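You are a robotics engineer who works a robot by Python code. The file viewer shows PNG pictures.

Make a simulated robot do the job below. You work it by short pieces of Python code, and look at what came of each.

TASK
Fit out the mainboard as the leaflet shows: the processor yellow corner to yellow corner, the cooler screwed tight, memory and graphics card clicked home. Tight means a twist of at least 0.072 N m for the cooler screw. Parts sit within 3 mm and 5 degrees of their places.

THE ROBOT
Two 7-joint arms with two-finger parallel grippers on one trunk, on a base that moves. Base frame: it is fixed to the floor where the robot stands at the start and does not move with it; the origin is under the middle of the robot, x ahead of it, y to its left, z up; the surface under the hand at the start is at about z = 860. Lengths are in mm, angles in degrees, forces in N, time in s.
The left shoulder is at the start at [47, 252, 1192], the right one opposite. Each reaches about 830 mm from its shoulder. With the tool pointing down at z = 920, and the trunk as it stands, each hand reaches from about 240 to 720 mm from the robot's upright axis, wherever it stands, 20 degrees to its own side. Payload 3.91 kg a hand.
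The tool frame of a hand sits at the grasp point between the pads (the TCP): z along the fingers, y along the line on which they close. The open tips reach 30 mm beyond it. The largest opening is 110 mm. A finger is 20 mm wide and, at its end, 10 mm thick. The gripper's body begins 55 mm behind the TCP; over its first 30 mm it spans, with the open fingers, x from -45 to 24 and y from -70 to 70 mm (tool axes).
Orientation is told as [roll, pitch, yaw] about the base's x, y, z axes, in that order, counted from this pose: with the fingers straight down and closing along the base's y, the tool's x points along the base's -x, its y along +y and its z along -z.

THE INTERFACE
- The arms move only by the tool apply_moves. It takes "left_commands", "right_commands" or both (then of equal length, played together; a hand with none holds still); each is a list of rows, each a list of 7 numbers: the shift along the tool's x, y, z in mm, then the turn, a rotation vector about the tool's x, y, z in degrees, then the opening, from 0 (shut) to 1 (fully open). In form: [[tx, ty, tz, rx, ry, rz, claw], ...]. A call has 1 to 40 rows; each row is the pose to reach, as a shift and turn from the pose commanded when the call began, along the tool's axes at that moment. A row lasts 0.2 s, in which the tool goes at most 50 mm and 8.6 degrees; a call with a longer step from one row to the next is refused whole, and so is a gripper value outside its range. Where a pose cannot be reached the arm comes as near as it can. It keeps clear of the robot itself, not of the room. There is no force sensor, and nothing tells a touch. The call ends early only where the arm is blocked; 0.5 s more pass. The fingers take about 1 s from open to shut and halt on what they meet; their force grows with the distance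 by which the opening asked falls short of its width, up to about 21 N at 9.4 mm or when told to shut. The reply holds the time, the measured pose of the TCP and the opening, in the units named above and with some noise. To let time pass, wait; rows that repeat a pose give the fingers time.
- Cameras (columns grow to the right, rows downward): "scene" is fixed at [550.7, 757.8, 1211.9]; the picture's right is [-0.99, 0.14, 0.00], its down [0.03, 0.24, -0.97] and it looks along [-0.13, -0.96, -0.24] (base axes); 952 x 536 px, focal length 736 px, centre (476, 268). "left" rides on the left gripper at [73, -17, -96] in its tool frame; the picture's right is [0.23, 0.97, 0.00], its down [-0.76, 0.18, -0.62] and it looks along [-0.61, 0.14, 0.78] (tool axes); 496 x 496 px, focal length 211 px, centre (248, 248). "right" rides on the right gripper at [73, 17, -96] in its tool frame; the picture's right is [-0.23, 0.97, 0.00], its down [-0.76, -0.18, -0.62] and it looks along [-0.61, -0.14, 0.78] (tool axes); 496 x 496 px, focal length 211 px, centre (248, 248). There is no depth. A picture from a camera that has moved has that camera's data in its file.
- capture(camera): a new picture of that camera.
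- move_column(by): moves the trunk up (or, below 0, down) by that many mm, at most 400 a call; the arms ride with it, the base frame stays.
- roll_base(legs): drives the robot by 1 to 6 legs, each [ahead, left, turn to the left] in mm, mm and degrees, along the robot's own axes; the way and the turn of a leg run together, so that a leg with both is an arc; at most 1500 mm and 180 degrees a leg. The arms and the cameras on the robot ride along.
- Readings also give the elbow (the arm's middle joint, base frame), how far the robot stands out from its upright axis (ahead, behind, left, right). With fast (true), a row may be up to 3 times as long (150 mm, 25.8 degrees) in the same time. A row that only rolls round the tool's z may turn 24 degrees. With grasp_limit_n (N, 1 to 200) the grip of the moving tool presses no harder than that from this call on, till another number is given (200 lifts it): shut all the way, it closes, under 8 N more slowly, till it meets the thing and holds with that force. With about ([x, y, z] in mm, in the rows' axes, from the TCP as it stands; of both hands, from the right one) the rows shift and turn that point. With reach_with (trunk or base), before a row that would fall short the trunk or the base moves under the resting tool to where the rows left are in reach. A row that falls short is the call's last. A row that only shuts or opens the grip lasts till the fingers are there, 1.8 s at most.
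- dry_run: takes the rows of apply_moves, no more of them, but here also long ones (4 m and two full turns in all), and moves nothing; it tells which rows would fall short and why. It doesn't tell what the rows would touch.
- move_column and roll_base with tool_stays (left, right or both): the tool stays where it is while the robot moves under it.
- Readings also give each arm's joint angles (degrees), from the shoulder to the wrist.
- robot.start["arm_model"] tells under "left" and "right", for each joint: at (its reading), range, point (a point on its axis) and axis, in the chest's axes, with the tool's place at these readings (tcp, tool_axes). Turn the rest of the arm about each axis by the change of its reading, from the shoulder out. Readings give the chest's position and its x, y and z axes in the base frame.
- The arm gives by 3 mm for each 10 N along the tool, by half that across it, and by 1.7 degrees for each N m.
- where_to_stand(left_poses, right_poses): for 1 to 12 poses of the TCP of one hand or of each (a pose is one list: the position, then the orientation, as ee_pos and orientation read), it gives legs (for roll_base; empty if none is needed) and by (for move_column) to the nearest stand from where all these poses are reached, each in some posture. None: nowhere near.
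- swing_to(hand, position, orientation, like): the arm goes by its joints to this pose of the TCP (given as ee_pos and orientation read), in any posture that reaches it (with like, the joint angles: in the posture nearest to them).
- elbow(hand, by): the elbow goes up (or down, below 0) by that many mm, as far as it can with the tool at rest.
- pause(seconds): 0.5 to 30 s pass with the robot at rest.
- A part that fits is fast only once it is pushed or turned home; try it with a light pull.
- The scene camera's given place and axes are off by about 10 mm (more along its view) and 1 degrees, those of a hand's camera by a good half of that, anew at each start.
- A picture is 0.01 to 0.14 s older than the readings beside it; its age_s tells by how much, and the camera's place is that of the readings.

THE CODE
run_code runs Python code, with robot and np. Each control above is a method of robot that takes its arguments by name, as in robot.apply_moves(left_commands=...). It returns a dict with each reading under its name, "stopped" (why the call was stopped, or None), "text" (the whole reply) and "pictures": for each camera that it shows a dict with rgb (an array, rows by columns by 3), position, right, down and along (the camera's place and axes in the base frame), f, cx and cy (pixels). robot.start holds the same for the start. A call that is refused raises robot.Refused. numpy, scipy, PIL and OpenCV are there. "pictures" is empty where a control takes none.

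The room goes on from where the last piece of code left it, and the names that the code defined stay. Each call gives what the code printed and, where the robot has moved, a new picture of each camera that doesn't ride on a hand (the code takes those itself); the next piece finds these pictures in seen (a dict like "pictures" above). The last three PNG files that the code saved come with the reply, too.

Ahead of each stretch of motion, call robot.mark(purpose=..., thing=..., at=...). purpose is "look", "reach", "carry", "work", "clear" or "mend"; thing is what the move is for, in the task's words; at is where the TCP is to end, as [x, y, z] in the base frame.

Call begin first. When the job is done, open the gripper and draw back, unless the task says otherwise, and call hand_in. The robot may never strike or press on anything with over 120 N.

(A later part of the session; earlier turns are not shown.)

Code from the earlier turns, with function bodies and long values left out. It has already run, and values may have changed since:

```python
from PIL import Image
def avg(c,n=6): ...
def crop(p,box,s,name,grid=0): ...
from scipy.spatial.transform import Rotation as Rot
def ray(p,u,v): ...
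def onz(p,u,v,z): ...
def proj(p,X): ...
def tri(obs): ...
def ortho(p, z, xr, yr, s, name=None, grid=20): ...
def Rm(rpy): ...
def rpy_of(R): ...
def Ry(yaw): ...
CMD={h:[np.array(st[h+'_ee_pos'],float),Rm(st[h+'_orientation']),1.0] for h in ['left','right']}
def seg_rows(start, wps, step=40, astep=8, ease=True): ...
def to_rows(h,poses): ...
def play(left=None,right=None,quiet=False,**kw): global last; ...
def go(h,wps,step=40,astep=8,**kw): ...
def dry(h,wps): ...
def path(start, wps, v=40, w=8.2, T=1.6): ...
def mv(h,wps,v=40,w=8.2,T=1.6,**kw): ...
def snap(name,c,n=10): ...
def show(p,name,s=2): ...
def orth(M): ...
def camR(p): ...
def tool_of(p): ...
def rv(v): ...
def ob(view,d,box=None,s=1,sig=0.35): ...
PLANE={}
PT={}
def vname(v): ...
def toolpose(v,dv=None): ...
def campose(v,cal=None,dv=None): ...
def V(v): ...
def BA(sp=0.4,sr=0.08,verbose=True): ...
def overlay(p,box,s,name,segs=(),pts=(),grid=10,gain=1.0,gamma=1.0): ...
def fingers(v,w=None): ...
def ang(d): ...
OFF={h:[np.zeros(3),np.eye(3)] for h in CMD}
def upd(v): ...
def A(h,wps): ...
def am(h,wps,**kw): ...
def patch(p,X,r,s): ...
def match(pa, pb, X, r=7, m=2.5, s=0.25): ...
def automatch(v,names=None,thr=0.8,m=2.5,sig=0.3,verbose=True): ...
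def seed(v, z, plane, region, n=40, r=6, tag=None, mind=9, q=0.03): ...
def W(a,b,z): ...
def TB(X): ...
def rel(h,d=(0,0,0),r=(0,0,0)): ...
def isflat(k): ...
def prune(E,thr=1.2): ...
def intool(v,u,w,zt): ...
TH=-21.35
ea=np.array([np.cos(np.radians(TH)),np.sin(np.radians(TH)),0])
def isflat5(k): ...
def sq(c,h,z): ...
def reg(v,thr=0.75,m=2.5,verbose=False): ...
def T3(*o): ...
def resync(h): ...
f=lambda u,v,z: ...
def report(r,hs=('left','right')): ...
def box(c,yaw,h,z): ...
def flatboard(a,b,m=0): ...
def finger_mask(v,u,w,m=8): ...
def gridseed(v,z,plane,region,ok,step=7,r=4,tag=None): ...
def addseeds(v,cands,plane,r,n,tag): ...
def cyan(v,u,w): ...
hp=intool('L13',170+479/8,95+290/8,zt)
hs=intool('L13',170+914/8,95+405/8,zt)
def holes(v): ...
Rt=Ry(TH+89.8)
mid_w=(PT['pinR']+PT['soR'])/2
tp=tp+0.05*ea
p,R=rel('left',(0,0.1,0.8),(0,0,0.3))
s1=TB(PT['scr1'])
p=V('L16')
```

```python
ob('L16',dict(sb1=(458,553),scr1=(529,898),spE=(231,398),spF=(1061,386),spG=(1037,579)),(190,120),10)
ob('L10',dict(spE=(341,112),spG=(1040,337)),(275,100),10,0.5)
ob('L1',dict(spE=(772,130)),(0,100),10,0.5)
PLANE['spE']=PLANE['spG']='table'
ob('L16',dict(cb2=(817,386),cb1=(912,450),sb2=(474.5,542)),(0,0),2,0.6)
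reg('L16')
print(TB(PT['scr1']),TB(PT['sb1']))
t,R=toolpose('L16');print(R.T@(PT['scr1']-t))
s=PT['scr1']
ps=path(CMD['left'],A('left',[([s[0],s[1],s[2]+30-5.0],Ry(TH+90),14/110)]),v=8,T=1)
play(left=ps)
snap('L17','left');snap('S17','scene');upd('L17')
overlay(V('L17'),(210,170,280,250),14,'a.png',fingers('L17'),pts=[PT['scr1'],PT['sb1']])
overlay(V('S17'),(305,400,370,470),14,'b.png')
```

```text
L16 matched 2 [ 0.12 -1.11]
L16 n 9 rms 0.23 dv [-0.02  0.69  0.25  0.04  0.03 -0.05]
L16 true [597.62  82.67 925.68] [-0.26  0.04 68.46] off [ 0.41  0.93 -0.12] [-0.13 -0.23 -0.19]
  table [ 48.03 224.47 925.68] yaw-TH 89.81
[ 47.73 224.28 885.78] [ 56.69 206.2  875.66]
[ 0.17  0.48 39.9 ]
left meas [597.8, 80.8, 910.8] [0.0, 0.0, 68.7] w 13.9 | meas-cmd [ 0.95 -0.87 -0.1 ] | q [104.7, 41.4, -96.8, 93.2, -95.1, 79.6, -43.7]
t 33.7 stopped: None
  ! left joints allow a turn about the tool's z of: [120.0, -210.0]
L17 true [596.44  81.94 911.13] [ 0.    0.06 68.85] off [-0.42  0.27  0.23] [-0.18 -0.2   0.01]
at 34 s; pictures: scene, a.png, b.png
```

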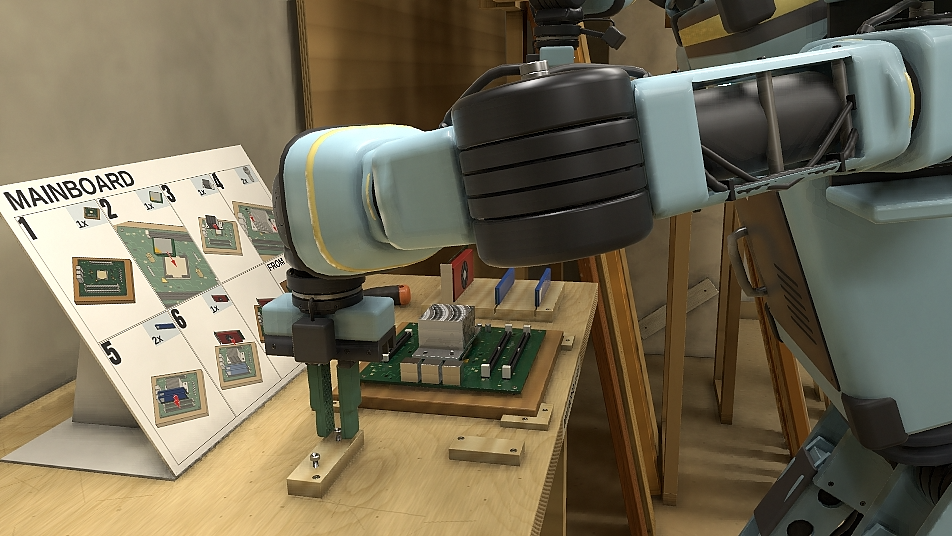

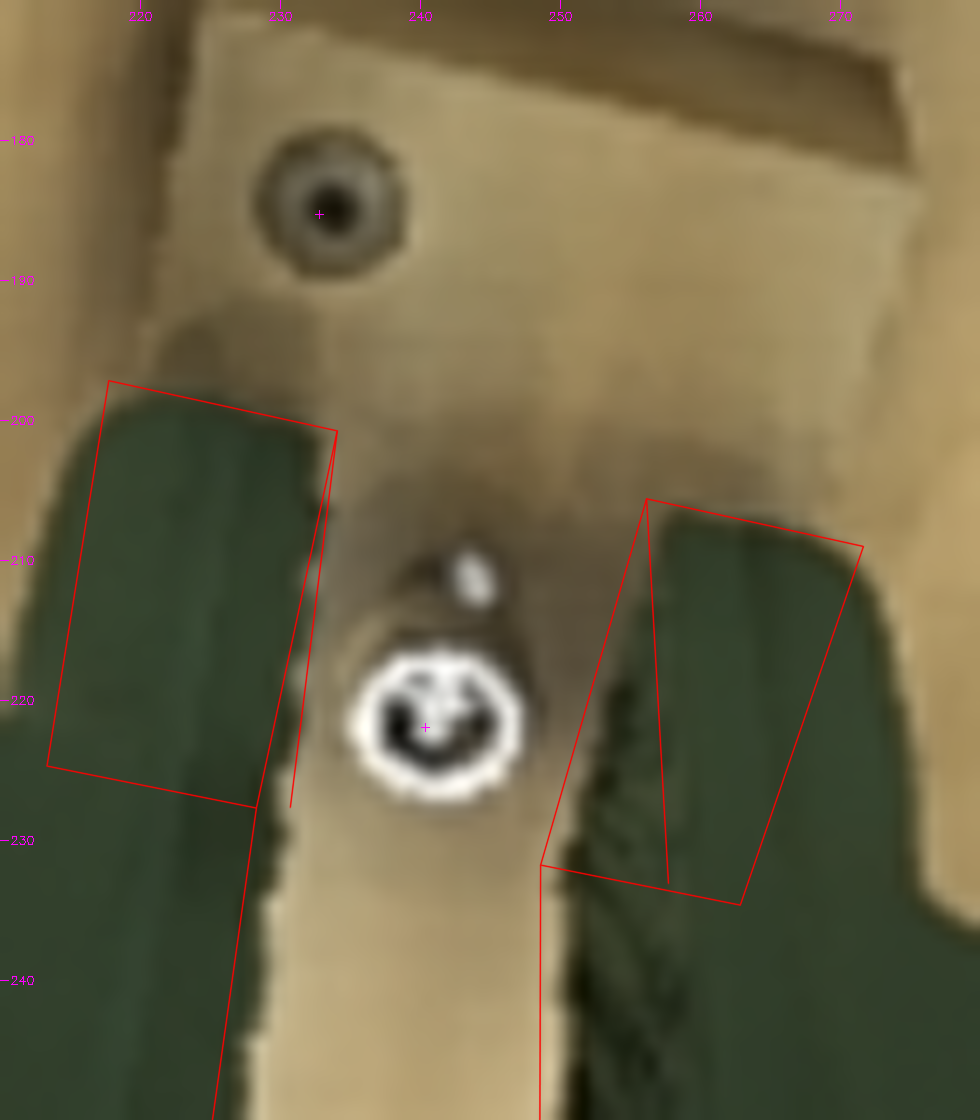

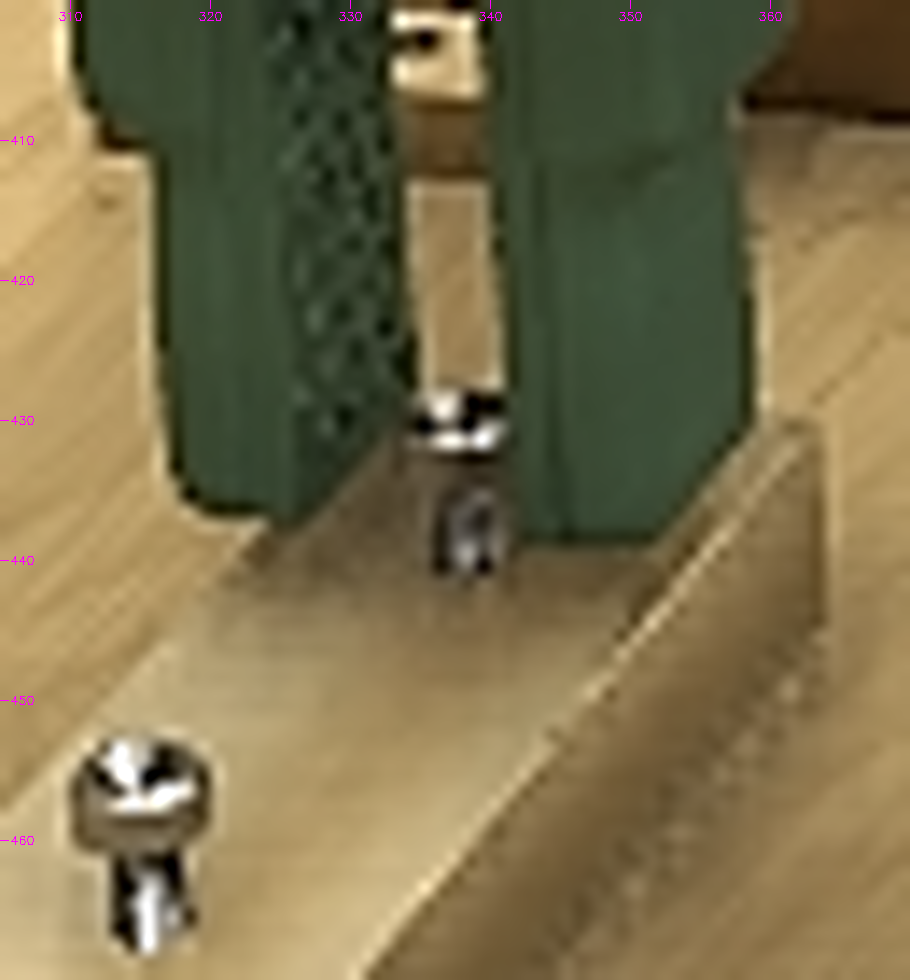

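```python
p,R,_=CMD['left']
play(left=[(p,R,0.0)],grasp_limit_n=15)
snap('L18','left')
robot.mark(purpose='carry',thing='cooler screw',at=W(-15,-45.6,931).tolist())
mv('left',[(p+[0,0,14],None,None,7),(p+[0,0,34],None,None,20)],T=1)
snap('L19','left');snap('S19','scene');upd('L19')
a=overlay(V('L18'),(220,185,270,240),14,None);b=overlay(V('L19'),(220,185,270,240),14,None)
Image.fromarray(np.hstack([a,b])).save('a.png')
overlay(V('S19'),(305,375,370,450),14,'b.png',fingers('L19'))
```

```text
left meas [597.7, 81.8, 910.5] [-0.1, 0.0, 68.7] w 8.3 | meas-cmd [ 0.85  0.13 -0.4 ] | q [104.7, 41.4, -96.8, 93.3, -95.2, 79.5, -43.7]
t 34.5 stopped: None
  ! left joints allow a turn about the tool's z of: [120.0, -210.0]
left meas [596.4, 82.3, 944.4] [-0.1, 0.0, 68.7] w 8.3 | meas-cmd [-0.45  0.63 -0.5 ] | q [107.5, 42.2, -95.1, 94.7, -93.0, 83.0, -43.4]
t 35.8 stopped: None
  ! left joints allow a turn about the tool's z of: [120.0, -210.0]
L19 true [596.19  81.73 945.35] [-0.03  0.11 68.82] off [-0.66  0.06  0.45] [-0.24 -0.22 -0.01]
at 36 s; pictures: scene, a.png, b.png
```

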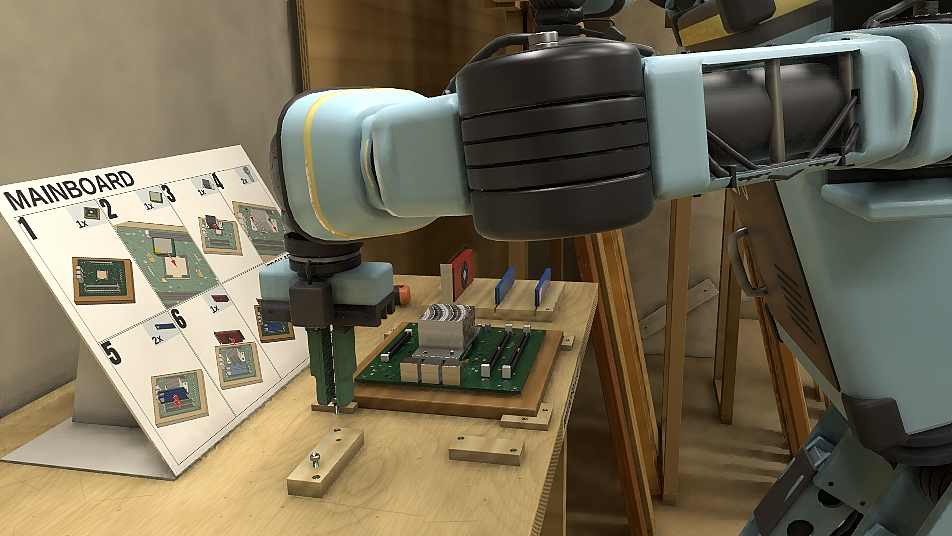

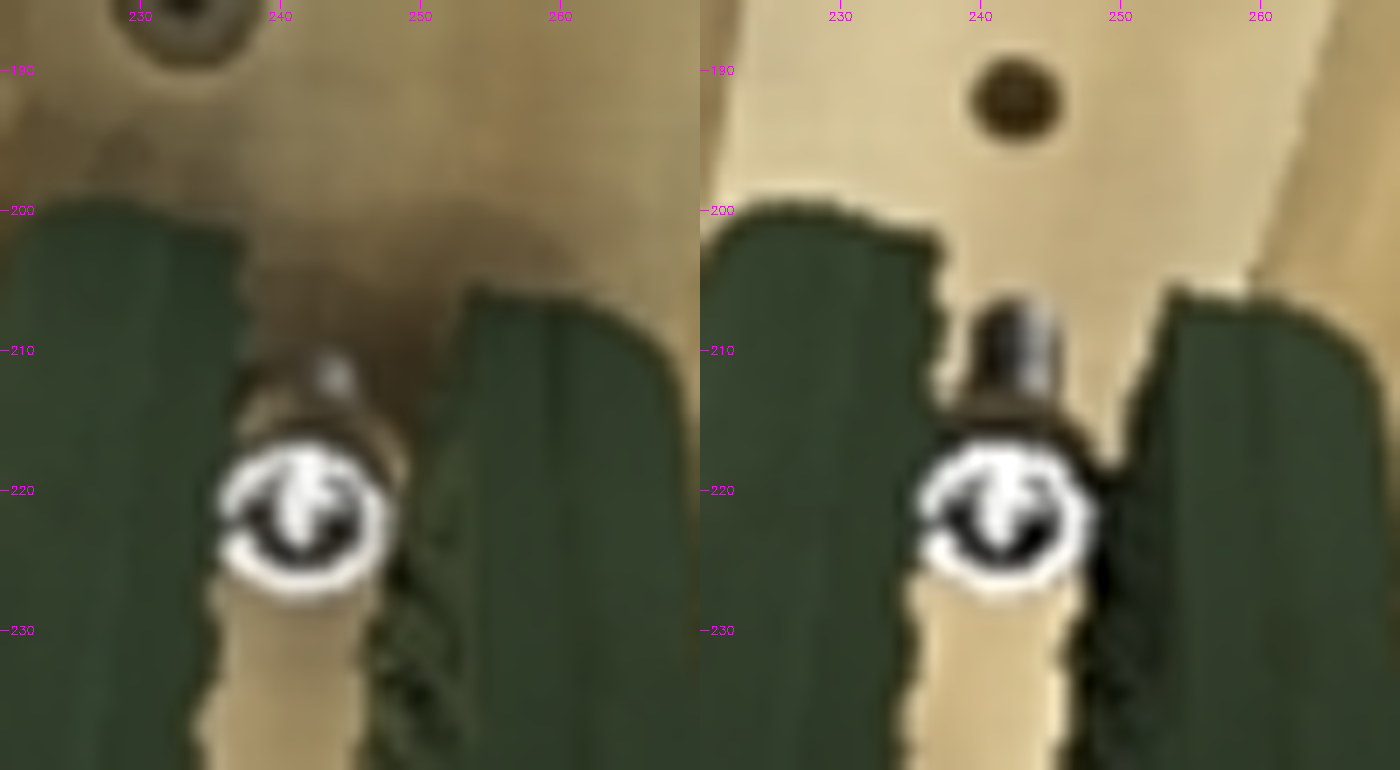

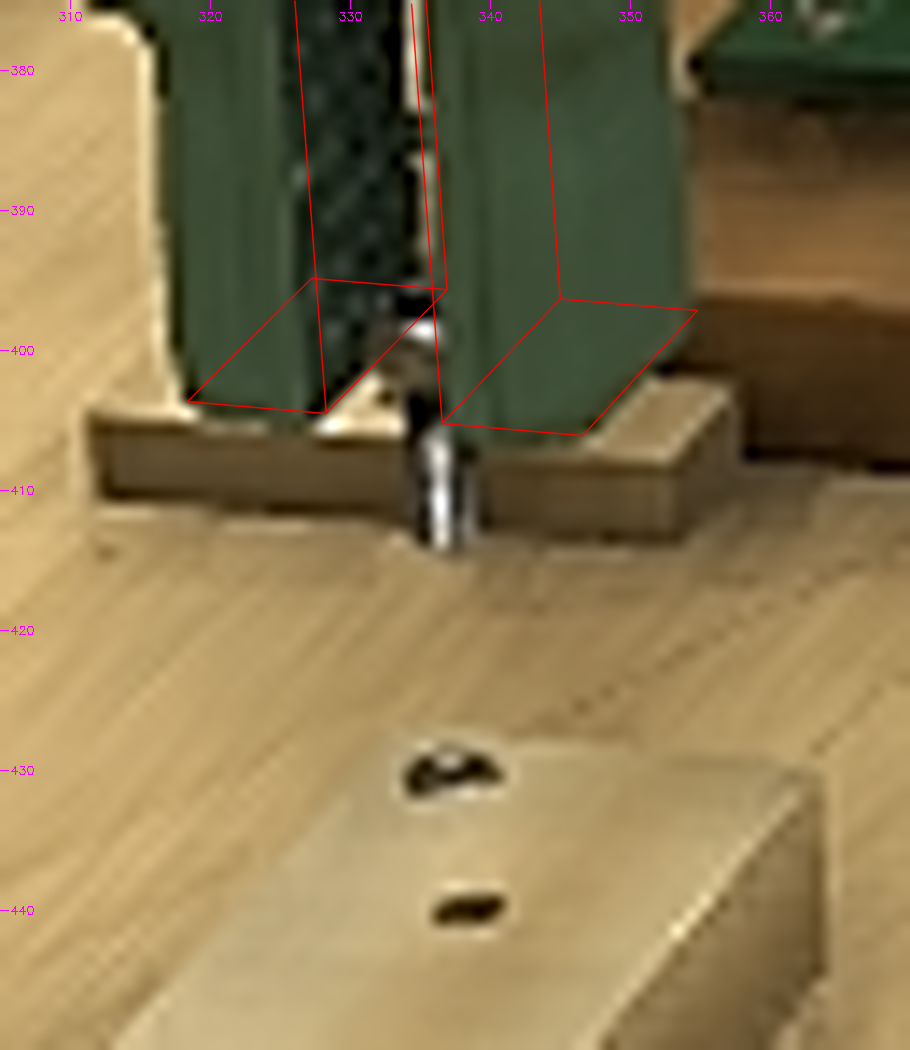

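```python
def circ(c,r,R=np.eye(3),n=24): return [np.asarray(c)+R@np.array([r*np.cos(a),r*np.sin(a),0]) for a in np.linspace(0,2*np.pi,n+1)]
def screwmodel(top,ax,L=16,rh=4.0):
    ax=ax/np.linalg.norm(ax);R=Rot.align_vectors([ax],[[0,0,1]])[0].as_matrix()
    return [circ(top,rh,R),circ(top+ax*4,rh,R),circ(top+ax*L,2,R)]
t,R=toolpose('L19')
top=intool('L19',220+(1003-700)/14,185+517/14,25.0);print(top)
for L in (15,16,17): print(L,proj(V('S19'),t+R@(top+[0,0,L]))-proj(V('S19'),t+R@top))
m=screwmodel(t+R@top,R[:,2])
a=overlay(V('L19'),(228,195,258,235),20,None,m);b=overlay(V('S19'),(322,385,352,425),20,None,m)
Image.fromarray(np.hstack([a,b])).save('a.png')
```

```text
[-0.53  0.2  25.  ]
15 [ 1.06 14.61]
16 [ 1.13 15.58]
17 [ 1.2  16.55]
at 36 s; pictures: a.png
```

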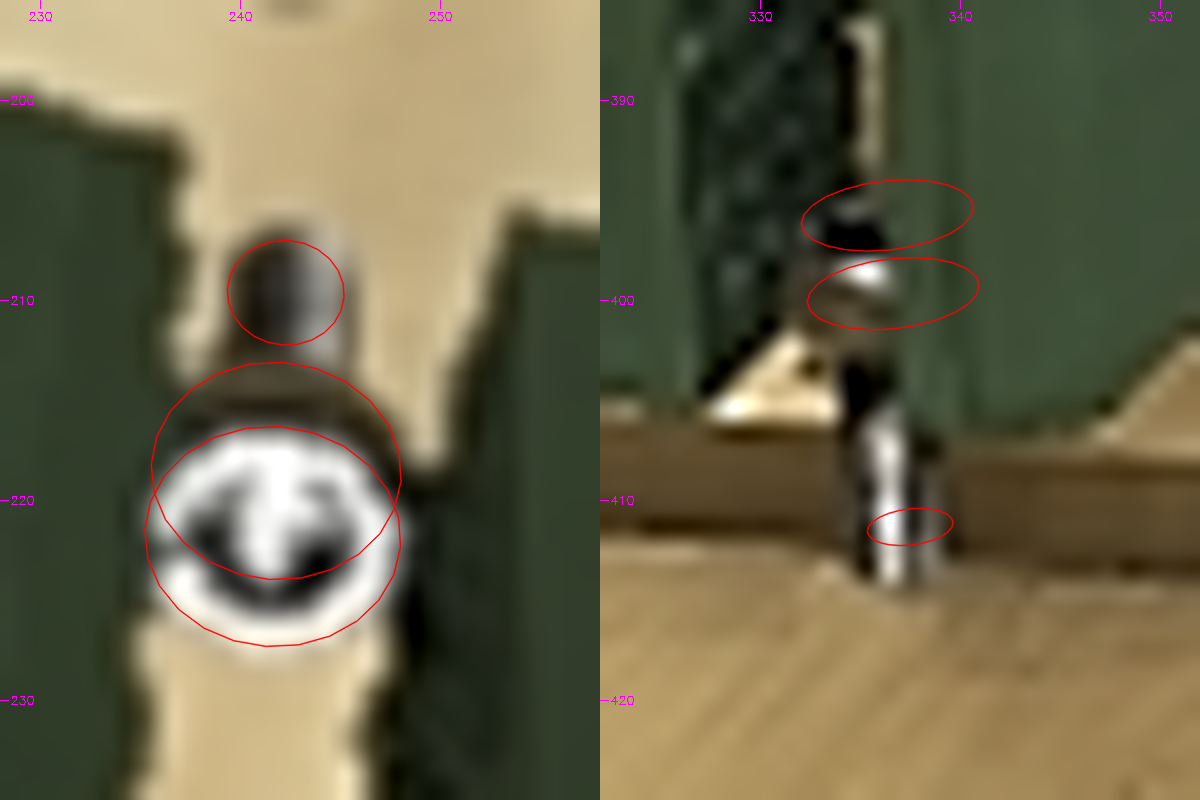

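```python
hR=onz(V('L15'),170+917/8,95+409/8,896.3);print(TB(hR),TB(PT['soR']))
tipL=np.array([-0.55,0.25,41.5])
tgt=(hR+PT['soR'])/2;Rt=Ry(TH+90);tp=tgt-Rt@tipL
OFF['left']=[np.array([-0.1,0.8,0.1]),Rot.from_rotvec(np.radians([0.05,-0.2,0])).as_matrix()]
q=TB(tp)
am('left',[(W(40,190,985),None,None),(W(q[0],q[1]-5,990),Rt,None),(W(q[0],q[1]-3,960),None,None,25),(W(q[0],q[1],940.0),None,None,10)])
snap('L20','left');snap('S20','scene');reg('L20')
t,R=toolpose('L20');print('tip',TB(t+R@tipL),'hole',TB(tgt))
overlay(V('L20'),(215,180,275,240),16,'a.png',[circ([tgt[0],tgt[1],896.3],2.8)])
show(V('L20'),'b.png')
```

```text
[-15.13 -45.8  896.3 ] [-15.04 -45.72 893.21]
left meas [441.5, -147.8, 940.1] [0.0, 0.0, 68.7] w 8.3 | meas-cmd [ 0.91 -0.36  0.2 ] | q [107.4, 8.0, -96.3, 94.0, -93.9, 83.5, -9.9]
t 38.8 stopped: None
  ! left joints allow a turn about the tool's z of: [160.0, -180.0]
L20 matched 41 [ 0.08 -0.84]
L20 n 41 rms 0.14 dv [-0.09  0.65  0.05  0.02 -0.   -0.  ]
L20 true [ 440.79 -146.88  939.7 ] [ 0.09  0.04 68.79] off [ 0.21  0.56 -0.2 ] [ 0.05 -0.1   0.14]
  table [-14.47 -46.42 939.7 ] yaw-TH 90.14
tip [-14.79 -45.9  898.2 ] hole [-15.09 -45.76 894.75]
at 39 s; pictures: scene, a.png, b.png
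```

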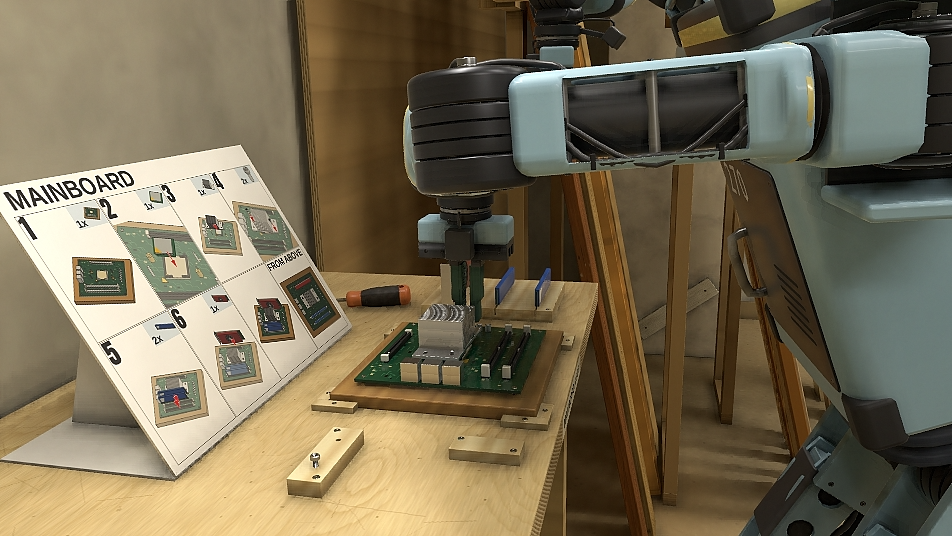

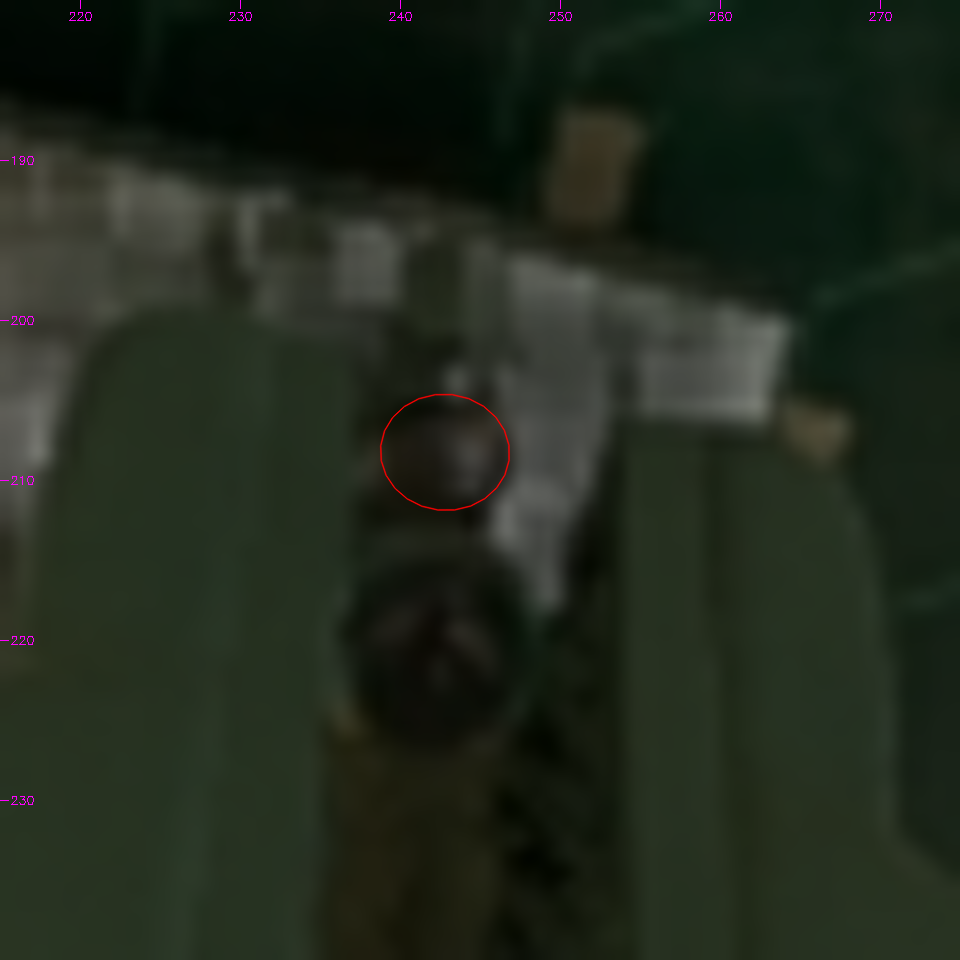

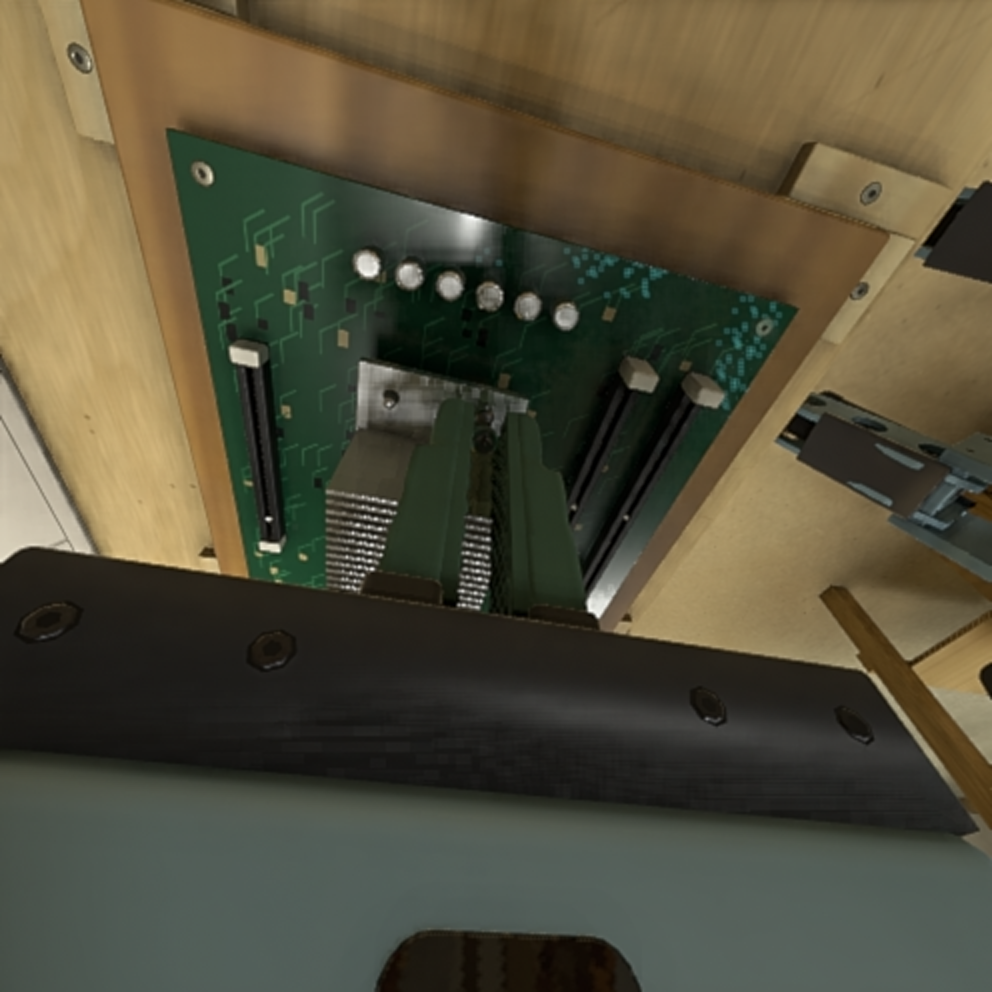

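```python
def avgf(c,n=30):
    return np.mean([robot.capture(camera=c)['pictures'][c]['rgb'].astype(np.float32) for i in range(n)],0)
p=V('L20');p['rgb']=avgf('left',30)
t,R=toolpose('L20')
a=overlay(p,(225,190,262,238),20,None,gain=2.5,gamma=0.8);b=overlay(p,(225,190,262,238),20,None,screwmodel(t+R@top,R[:,2],16.5,4.2)+[(circ([tgt[0],tgt[1],896.3],2.8),(255,255,0))],gain=2.5,gamma=0.8)
Image.fromarray(np.hstack([a,b])).save('a.png')
overlay(V('L19'),(225,190,262,238),20,'b.png',gain=1.5,gamma=0.7)
```

```text
at 39 s; pictures: a.png, b.png
```

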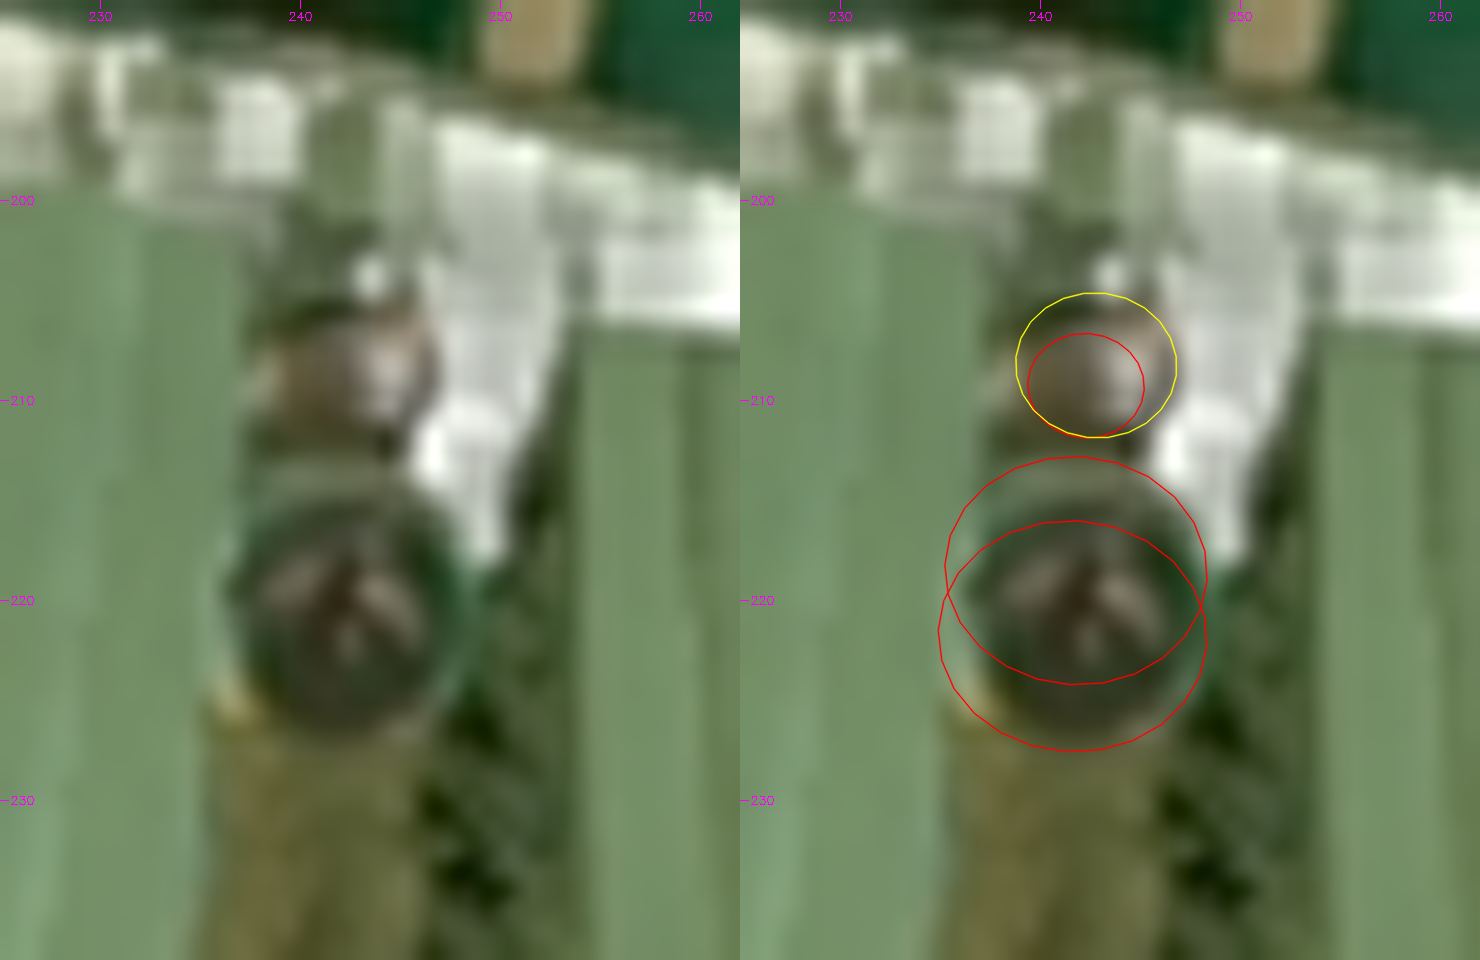

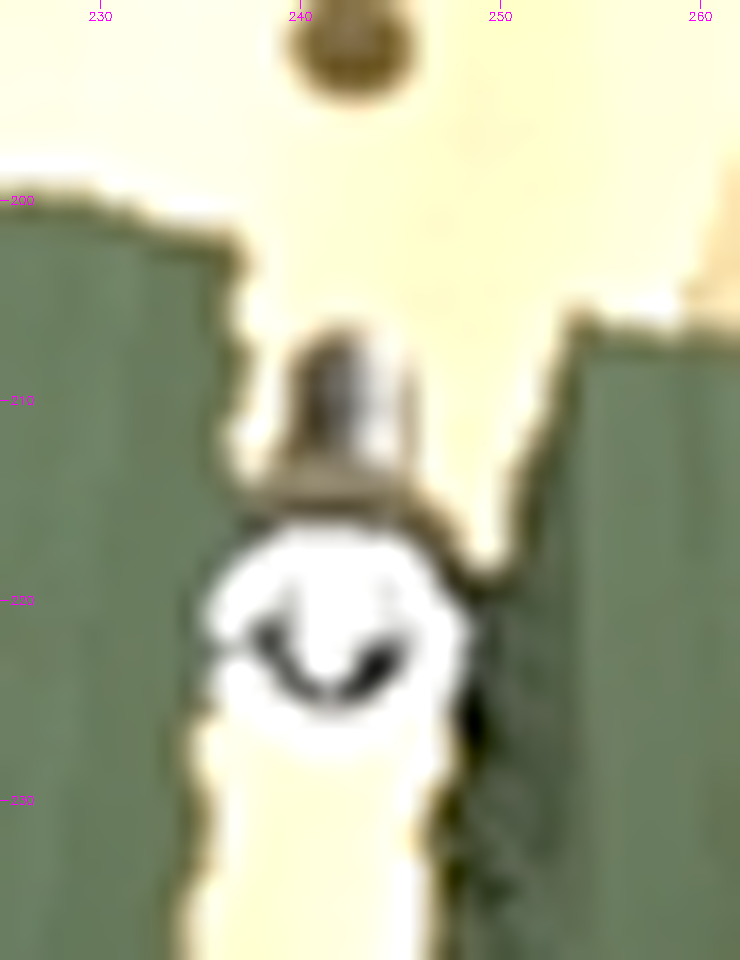

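```python
tp=tgt-Ry(TH+90.1)@tipL
am('left',[([tp[0],tp[1],938.8],Ry(TH+90.1),None,1),([tp[0],tp[1],935.3],None,None,2)],T=0.8)
snap('L21','left',20);snap('S21','scene');reg('L21')
t,R=toolpose('L21');print('tip',TB(t+R@tipL),'hole',TB(tgt))
p=V('L21')
a=overlay(p,(225,190,262,238),20,None,gain=2.5,gamma=0.8);b=overlay(p,(225,190,262,238),20,None,screwmodel(t+R@top,R[:,2],16.5,4.2)+[(circ([tgt[0],tgt[1],896.3],2.8),(255,255,0))],gain=2.5,gamma=0.8)
Image.fromarray(np.hstack([a,b])).save('a.png')
```

```text
left meas [439.1, -147.5, 934.6] [-0.1, 0.0, 68.7] w 8.3 | meas-cmd [-1.18 -0.3  -0.9 ] | q [106.9, 8.0, -96.7, 93.9, -94.3, 83.1, -9.8]
t 40.0 stopped: None
  ! left joints allow a turn about the tool's z of: [160.0, -180.0]
L21 matched 40 [-0.49  0.13]
L21 n 40 rms 0.1 dv [-0.   -0.29  0.68 -0.01 -0.03 -0.01]
L21 true [ 440.3  -146.5   934.35] [-0.    0.03 68.78] off [ 0.02  0.7  -1.15] [ 0.02 -0.09  0.17]
  table [-15.06 -46.25 934.35] yaw-TH 90.13
tip [-15.31 -45.72 892.85] hole [-15.09 -45.76 894.75]
at 40 s; pictures: scene, a.png
```

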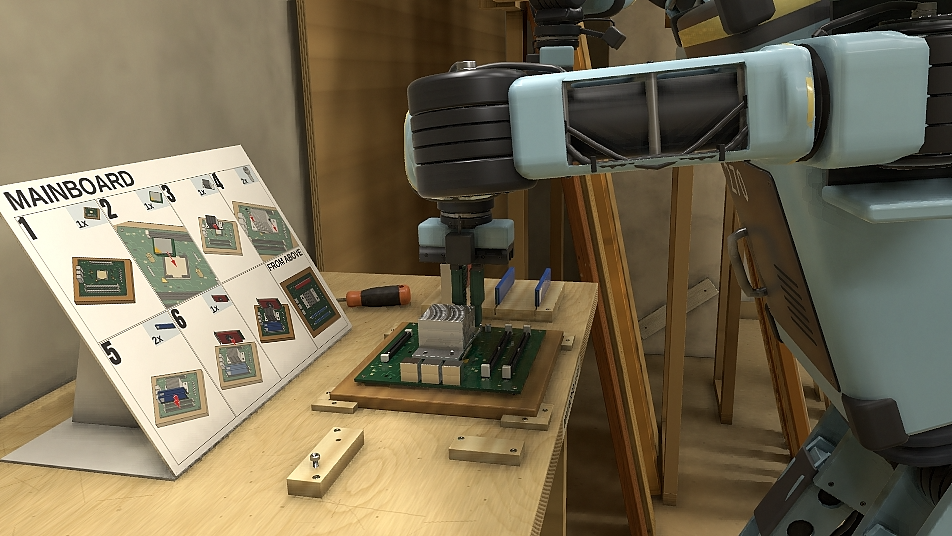

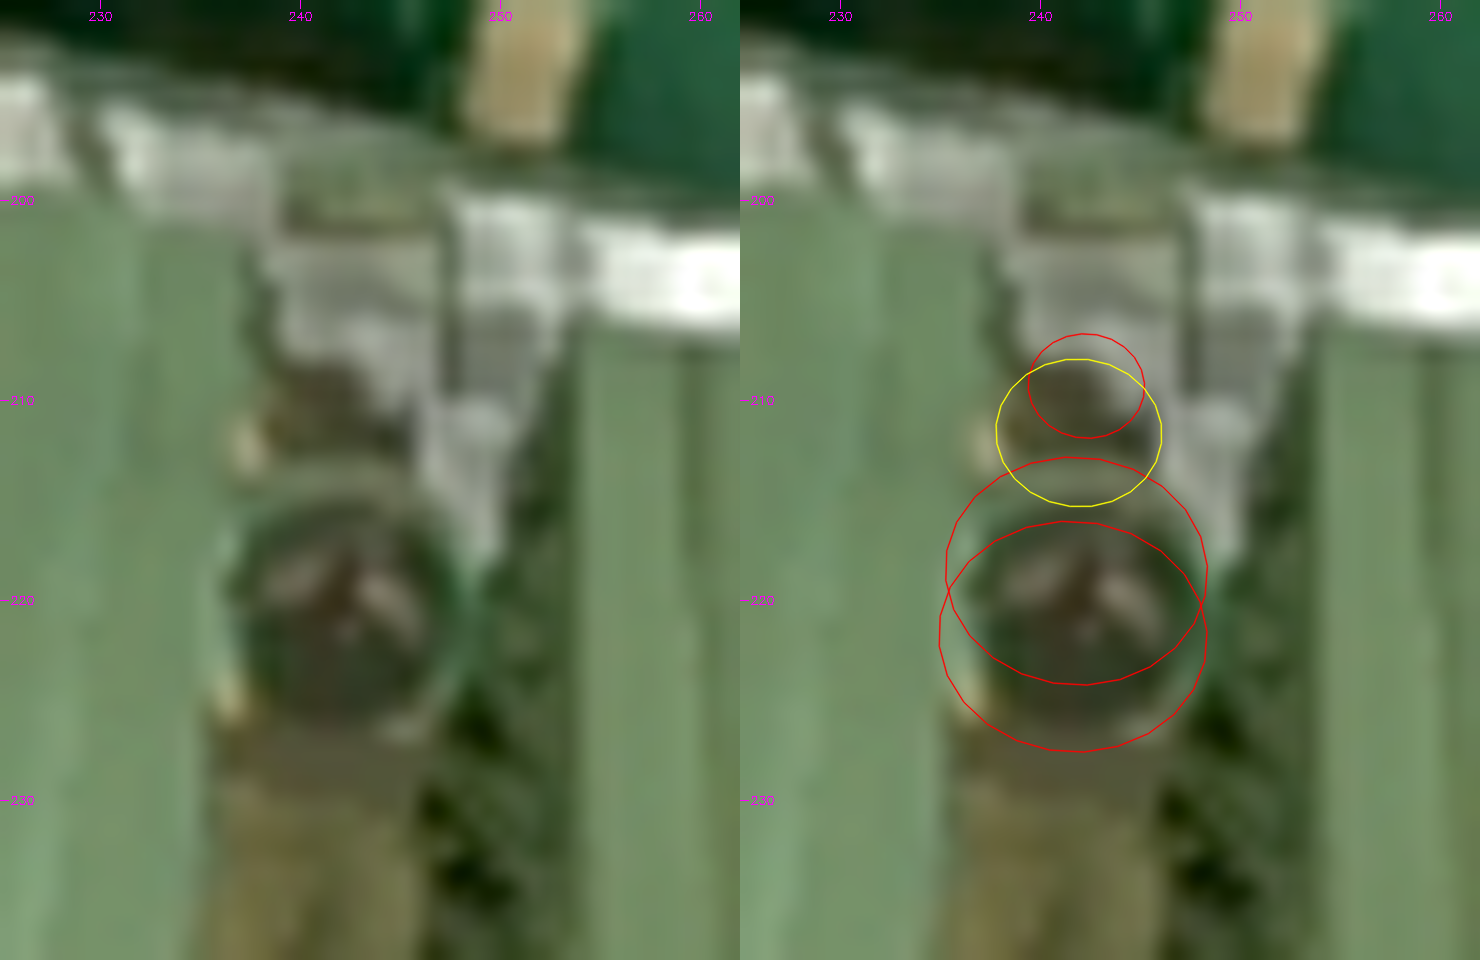

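```python
p,R=rel('left',(0,-0.1,2.5))
mv('left',[(p,R,None,1.3)],T=0.6)
snap('L22','left',20);reg('L22')
t,R=toolpose('L22');print('tip',TB(t+R@tipL),'hole',TB(tgt))
p=V('L22')
a=overlay(p,(225,190,262,238),20,None,gain=2.5,gamma=0.8);b=overlay(p,(225,190,262,238),20,None,screwmodel(t+R@top,R[:,2],16.5,4.2)+[(circ([tgt[0],tgt[1],896.3],2.8),(255,255,0))],gain=2.5,gamma=0.8)
Image.fromarray(np.hstack([a,b])).save('a.png')
```

```text
left meas [440.1, -146.9, 933.6] [-0.1, 0.0, 68.7] w 8.3 | meas-cmd [-0.27  0.34  0.6 ] | q [106.7, 8.0, -96.8, 93.9, -94.5, 82.9, -9.9]
t 40.9 stopped: None
  ! left joints allow a turn about the tool's z of: [160.0, -180.0]
L22 matched 39 [-0.3  -0.26]
L22 n 39 rms 0.11 dv [ 0.16  0.19  0.23 -0.03  0.01  0.  ]
L22 true [ 440.38 -146.62  932.47] [ 0.09  0.02 68.79] off [ 0.01  0.62 -0.53] [ 0.06 -0.01  0.18]
  table [-14.94 -46.33 932.47] yaw-TH 90.14
tip [-15.26 -45.8  890.97] hole [-15.09 -45.76 894.75]
at 41 s; pictures: scene, a.png
```

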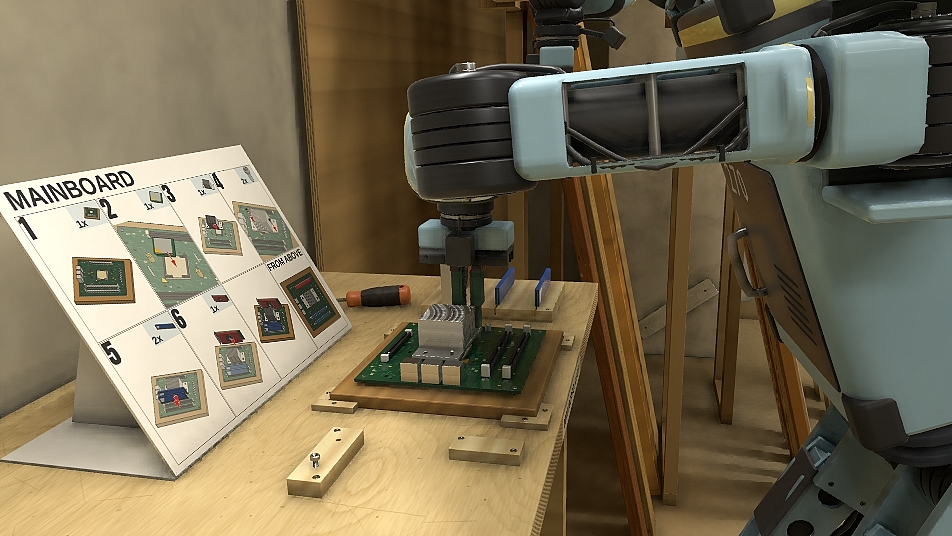

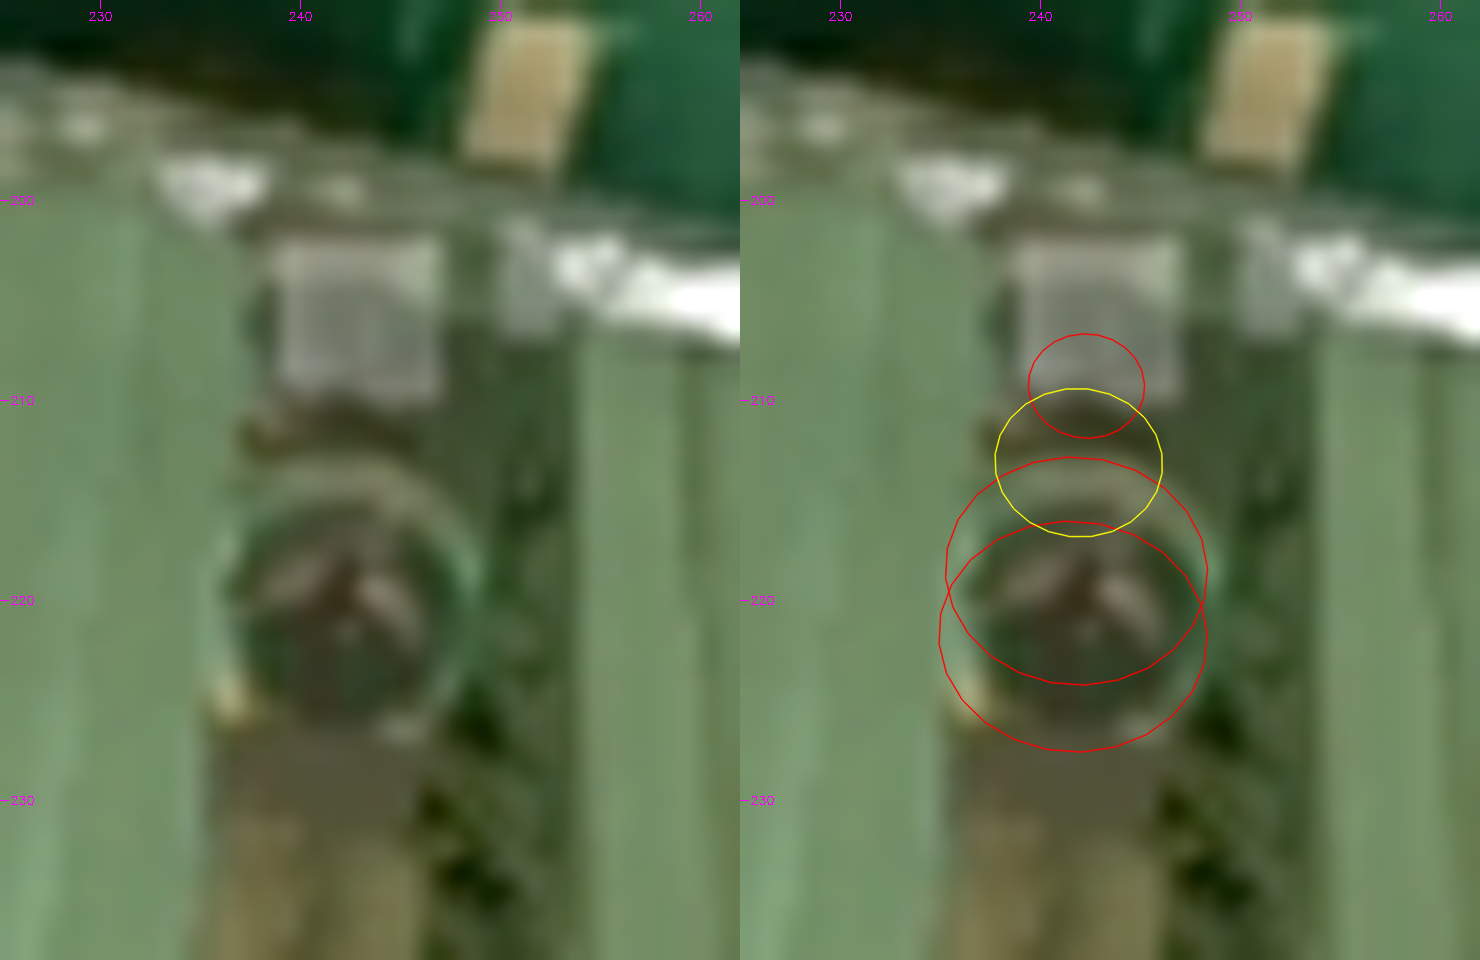

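```python
p,R=rel('left',(0,0,3.0))
mv('left',[(p,R,None,1.5)],T=0.6)
snap('L23','left',20);reg('L23')
t,R=toolpose('L23');print('tip',TB(t+R@tipL),'hole',TB(tgt))
p=V('L23')
a=overlay(p,(225,190,262,238),20,None,gain=2.5,gamma=0.8);b=overlay(p,(225,190,262,238),20,None,screwmodel(t+R@top,R[:,2],16.5,4.2)+[(circ([tgt[0],tgt[1],896.3],2.8),(255,255,0))],gain=2.5,gamma=0.8)
Image.fromarray(np.hstack([a,b])).save('a.png')
```

```text
left meas [440.5, -147.2, 929.8] [-0.1, 0.0, 68.7] w 8.4 | meas-cmd [ 0.13  0.04 -0.2 ] | q [106.5, 8.0, -97.0, 93.7, -94.8, 82.7, -9.9]
t 41.7 stopped: None
  ! left joints allow a turn about the tool's z of: [160.0, -180.0]
L23 matched 37 [ 0.18 -0.09]
L23 n 37 rms 0.09 dv [-0.21  0.06  0.11  0.02 -0.01 -0.02]
L23 true [ 440.71 -146.49  929.36] [ 0.01  0.02 68.77] off [ 0.34  0.75 -0.64] [ 0.04 -0.08  0.16]
  table [-14.68 -46.09 929.36] yaw-TH 90.12
tip [-14.94 -45.56 887.86] hole [-15.09 -45.76 894.75]
at 42 s; pictures: scene, a.png
```

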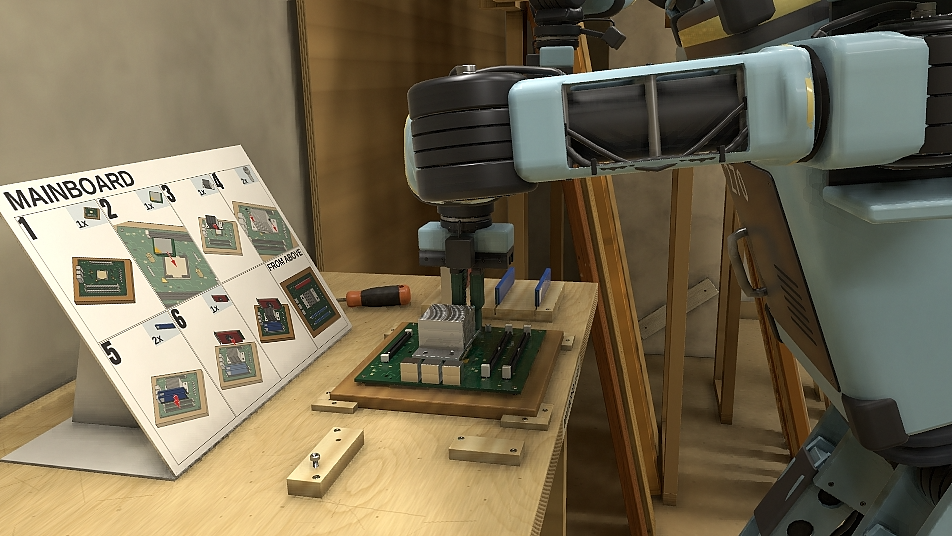

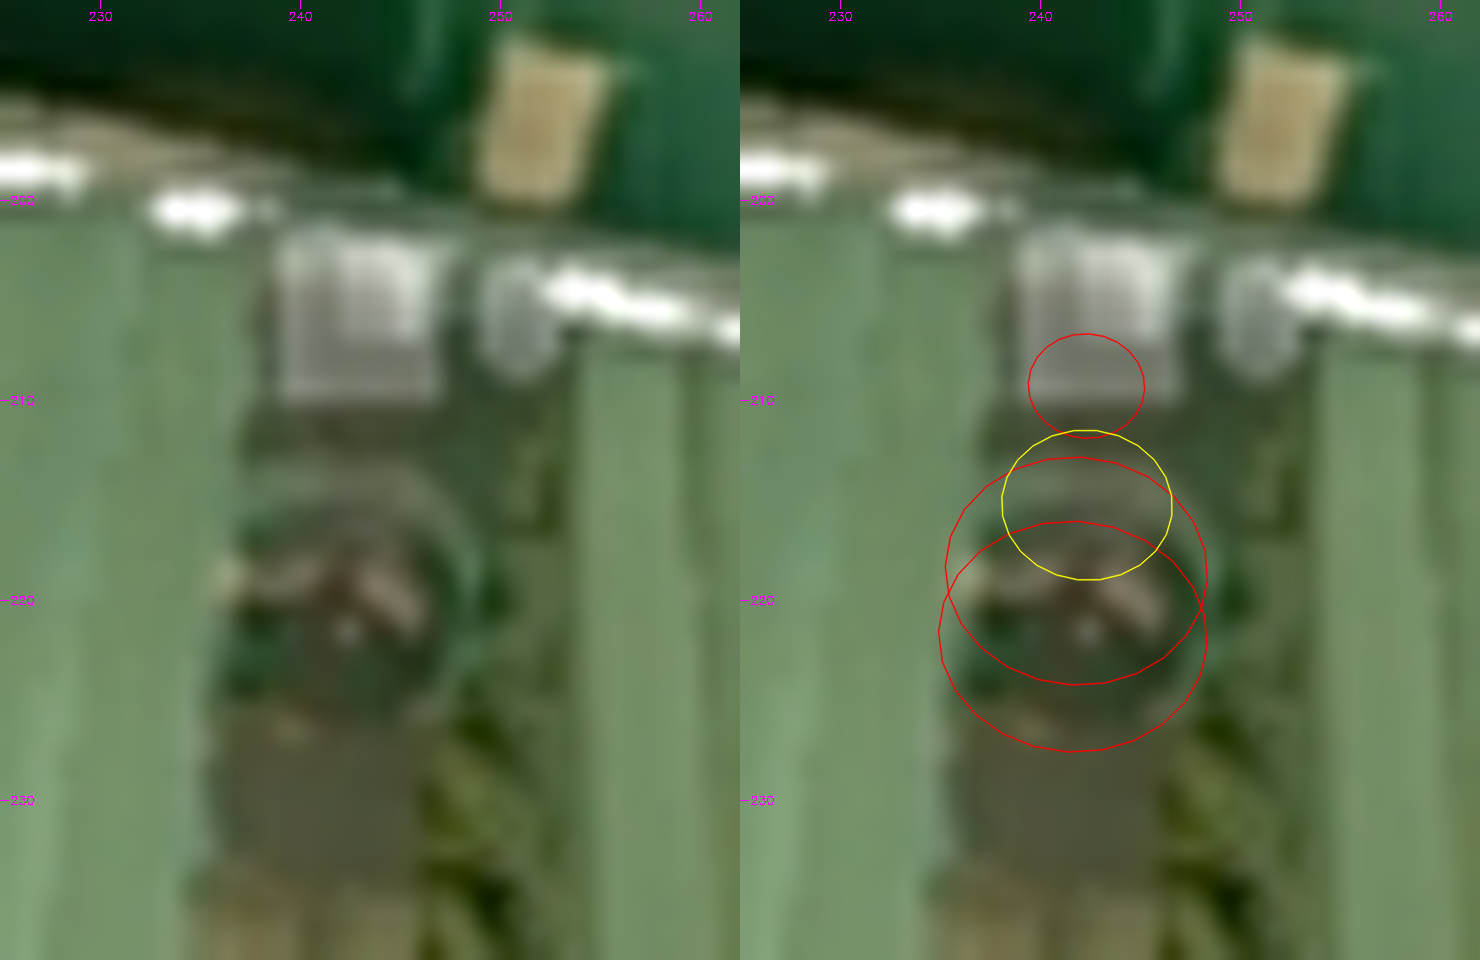

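```python
p,R=rel('left',(0,0,2.0))
mv('left',[(p,R,None,1.5)],T=0.6)
snap('L24','left',20);reg('L24')
robot.mark(purpose='clear',thing='cooler screw',at=W(-15,-48,990).tolist())
play(left=[(p,R,16/110)])
snap('L25','left',20);reg('L25')
ims=[]
for v in ['L23','L24','L25']:
    t,R=toolpose(v);ims.append(overlay(V(v),(228,196,256,234),18,None,screwmodel(t+R@top,R[:,2],16.5,4.2)[:1],gain=2.5,gamma=0.8))
Image.fromarray(np.hstack(ims)).save('a.png')
```

```text
left meas [440.5, -147.2, 929.8] [-0.1, 0.0, 68.7] w 8.3 | meas-cmd [0.14 0.04 1.8 ] | q [106.4, 8.0, -97.0, 93.7, -94.9, 82.7, -10.0]
t 42.2 stopped: None
  ! left joints allow a turn about the tool's z of: [160.0, -180.0]
L24 matched 37 [ 0.15 -0.05]
L24 n 37 rms 0.08 dv [-0.14  0.04  0.03  0.02 -0.01 -0.01]
L24 true [ 440.72 -146.48  929.33] [-0.03  0.05 68.78] off [0.35 0.76 1.33] [-0.01 -0.11  0.16]
  table [-14.68 -46.08 929.33] yaw-TH 90.13
left meas [441.2, -148.4, 928.2] [-0.1, 0.0, 68.7] w 16.5 | meas-cmd [ 0.84 -1.16  0.2 ] | q [106.3, 8.0, -97.1, 93.7, -95.0, 82.6, -9.9]
t 42.8 stopped: None
  ! left joints allow a turn about the tool's z of: [160.0, -180.0]
L25 matched 36 [-0.23 -0.53]
L25 n 36 rms 0.08 dv [ 0.09  0.4   0.21  0.05 -0.02 -0.01]
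L25 true [ 440.6  -146.44  927.71] [-0.05  0.09 68.79] off [ 0.24  0.8  -0.29] [-0.05 -0.11  0.18]
  table [-14.8  -46.09 927.71] yaw-TH 90.14
at 43 s; pictures: scene, a.png
```

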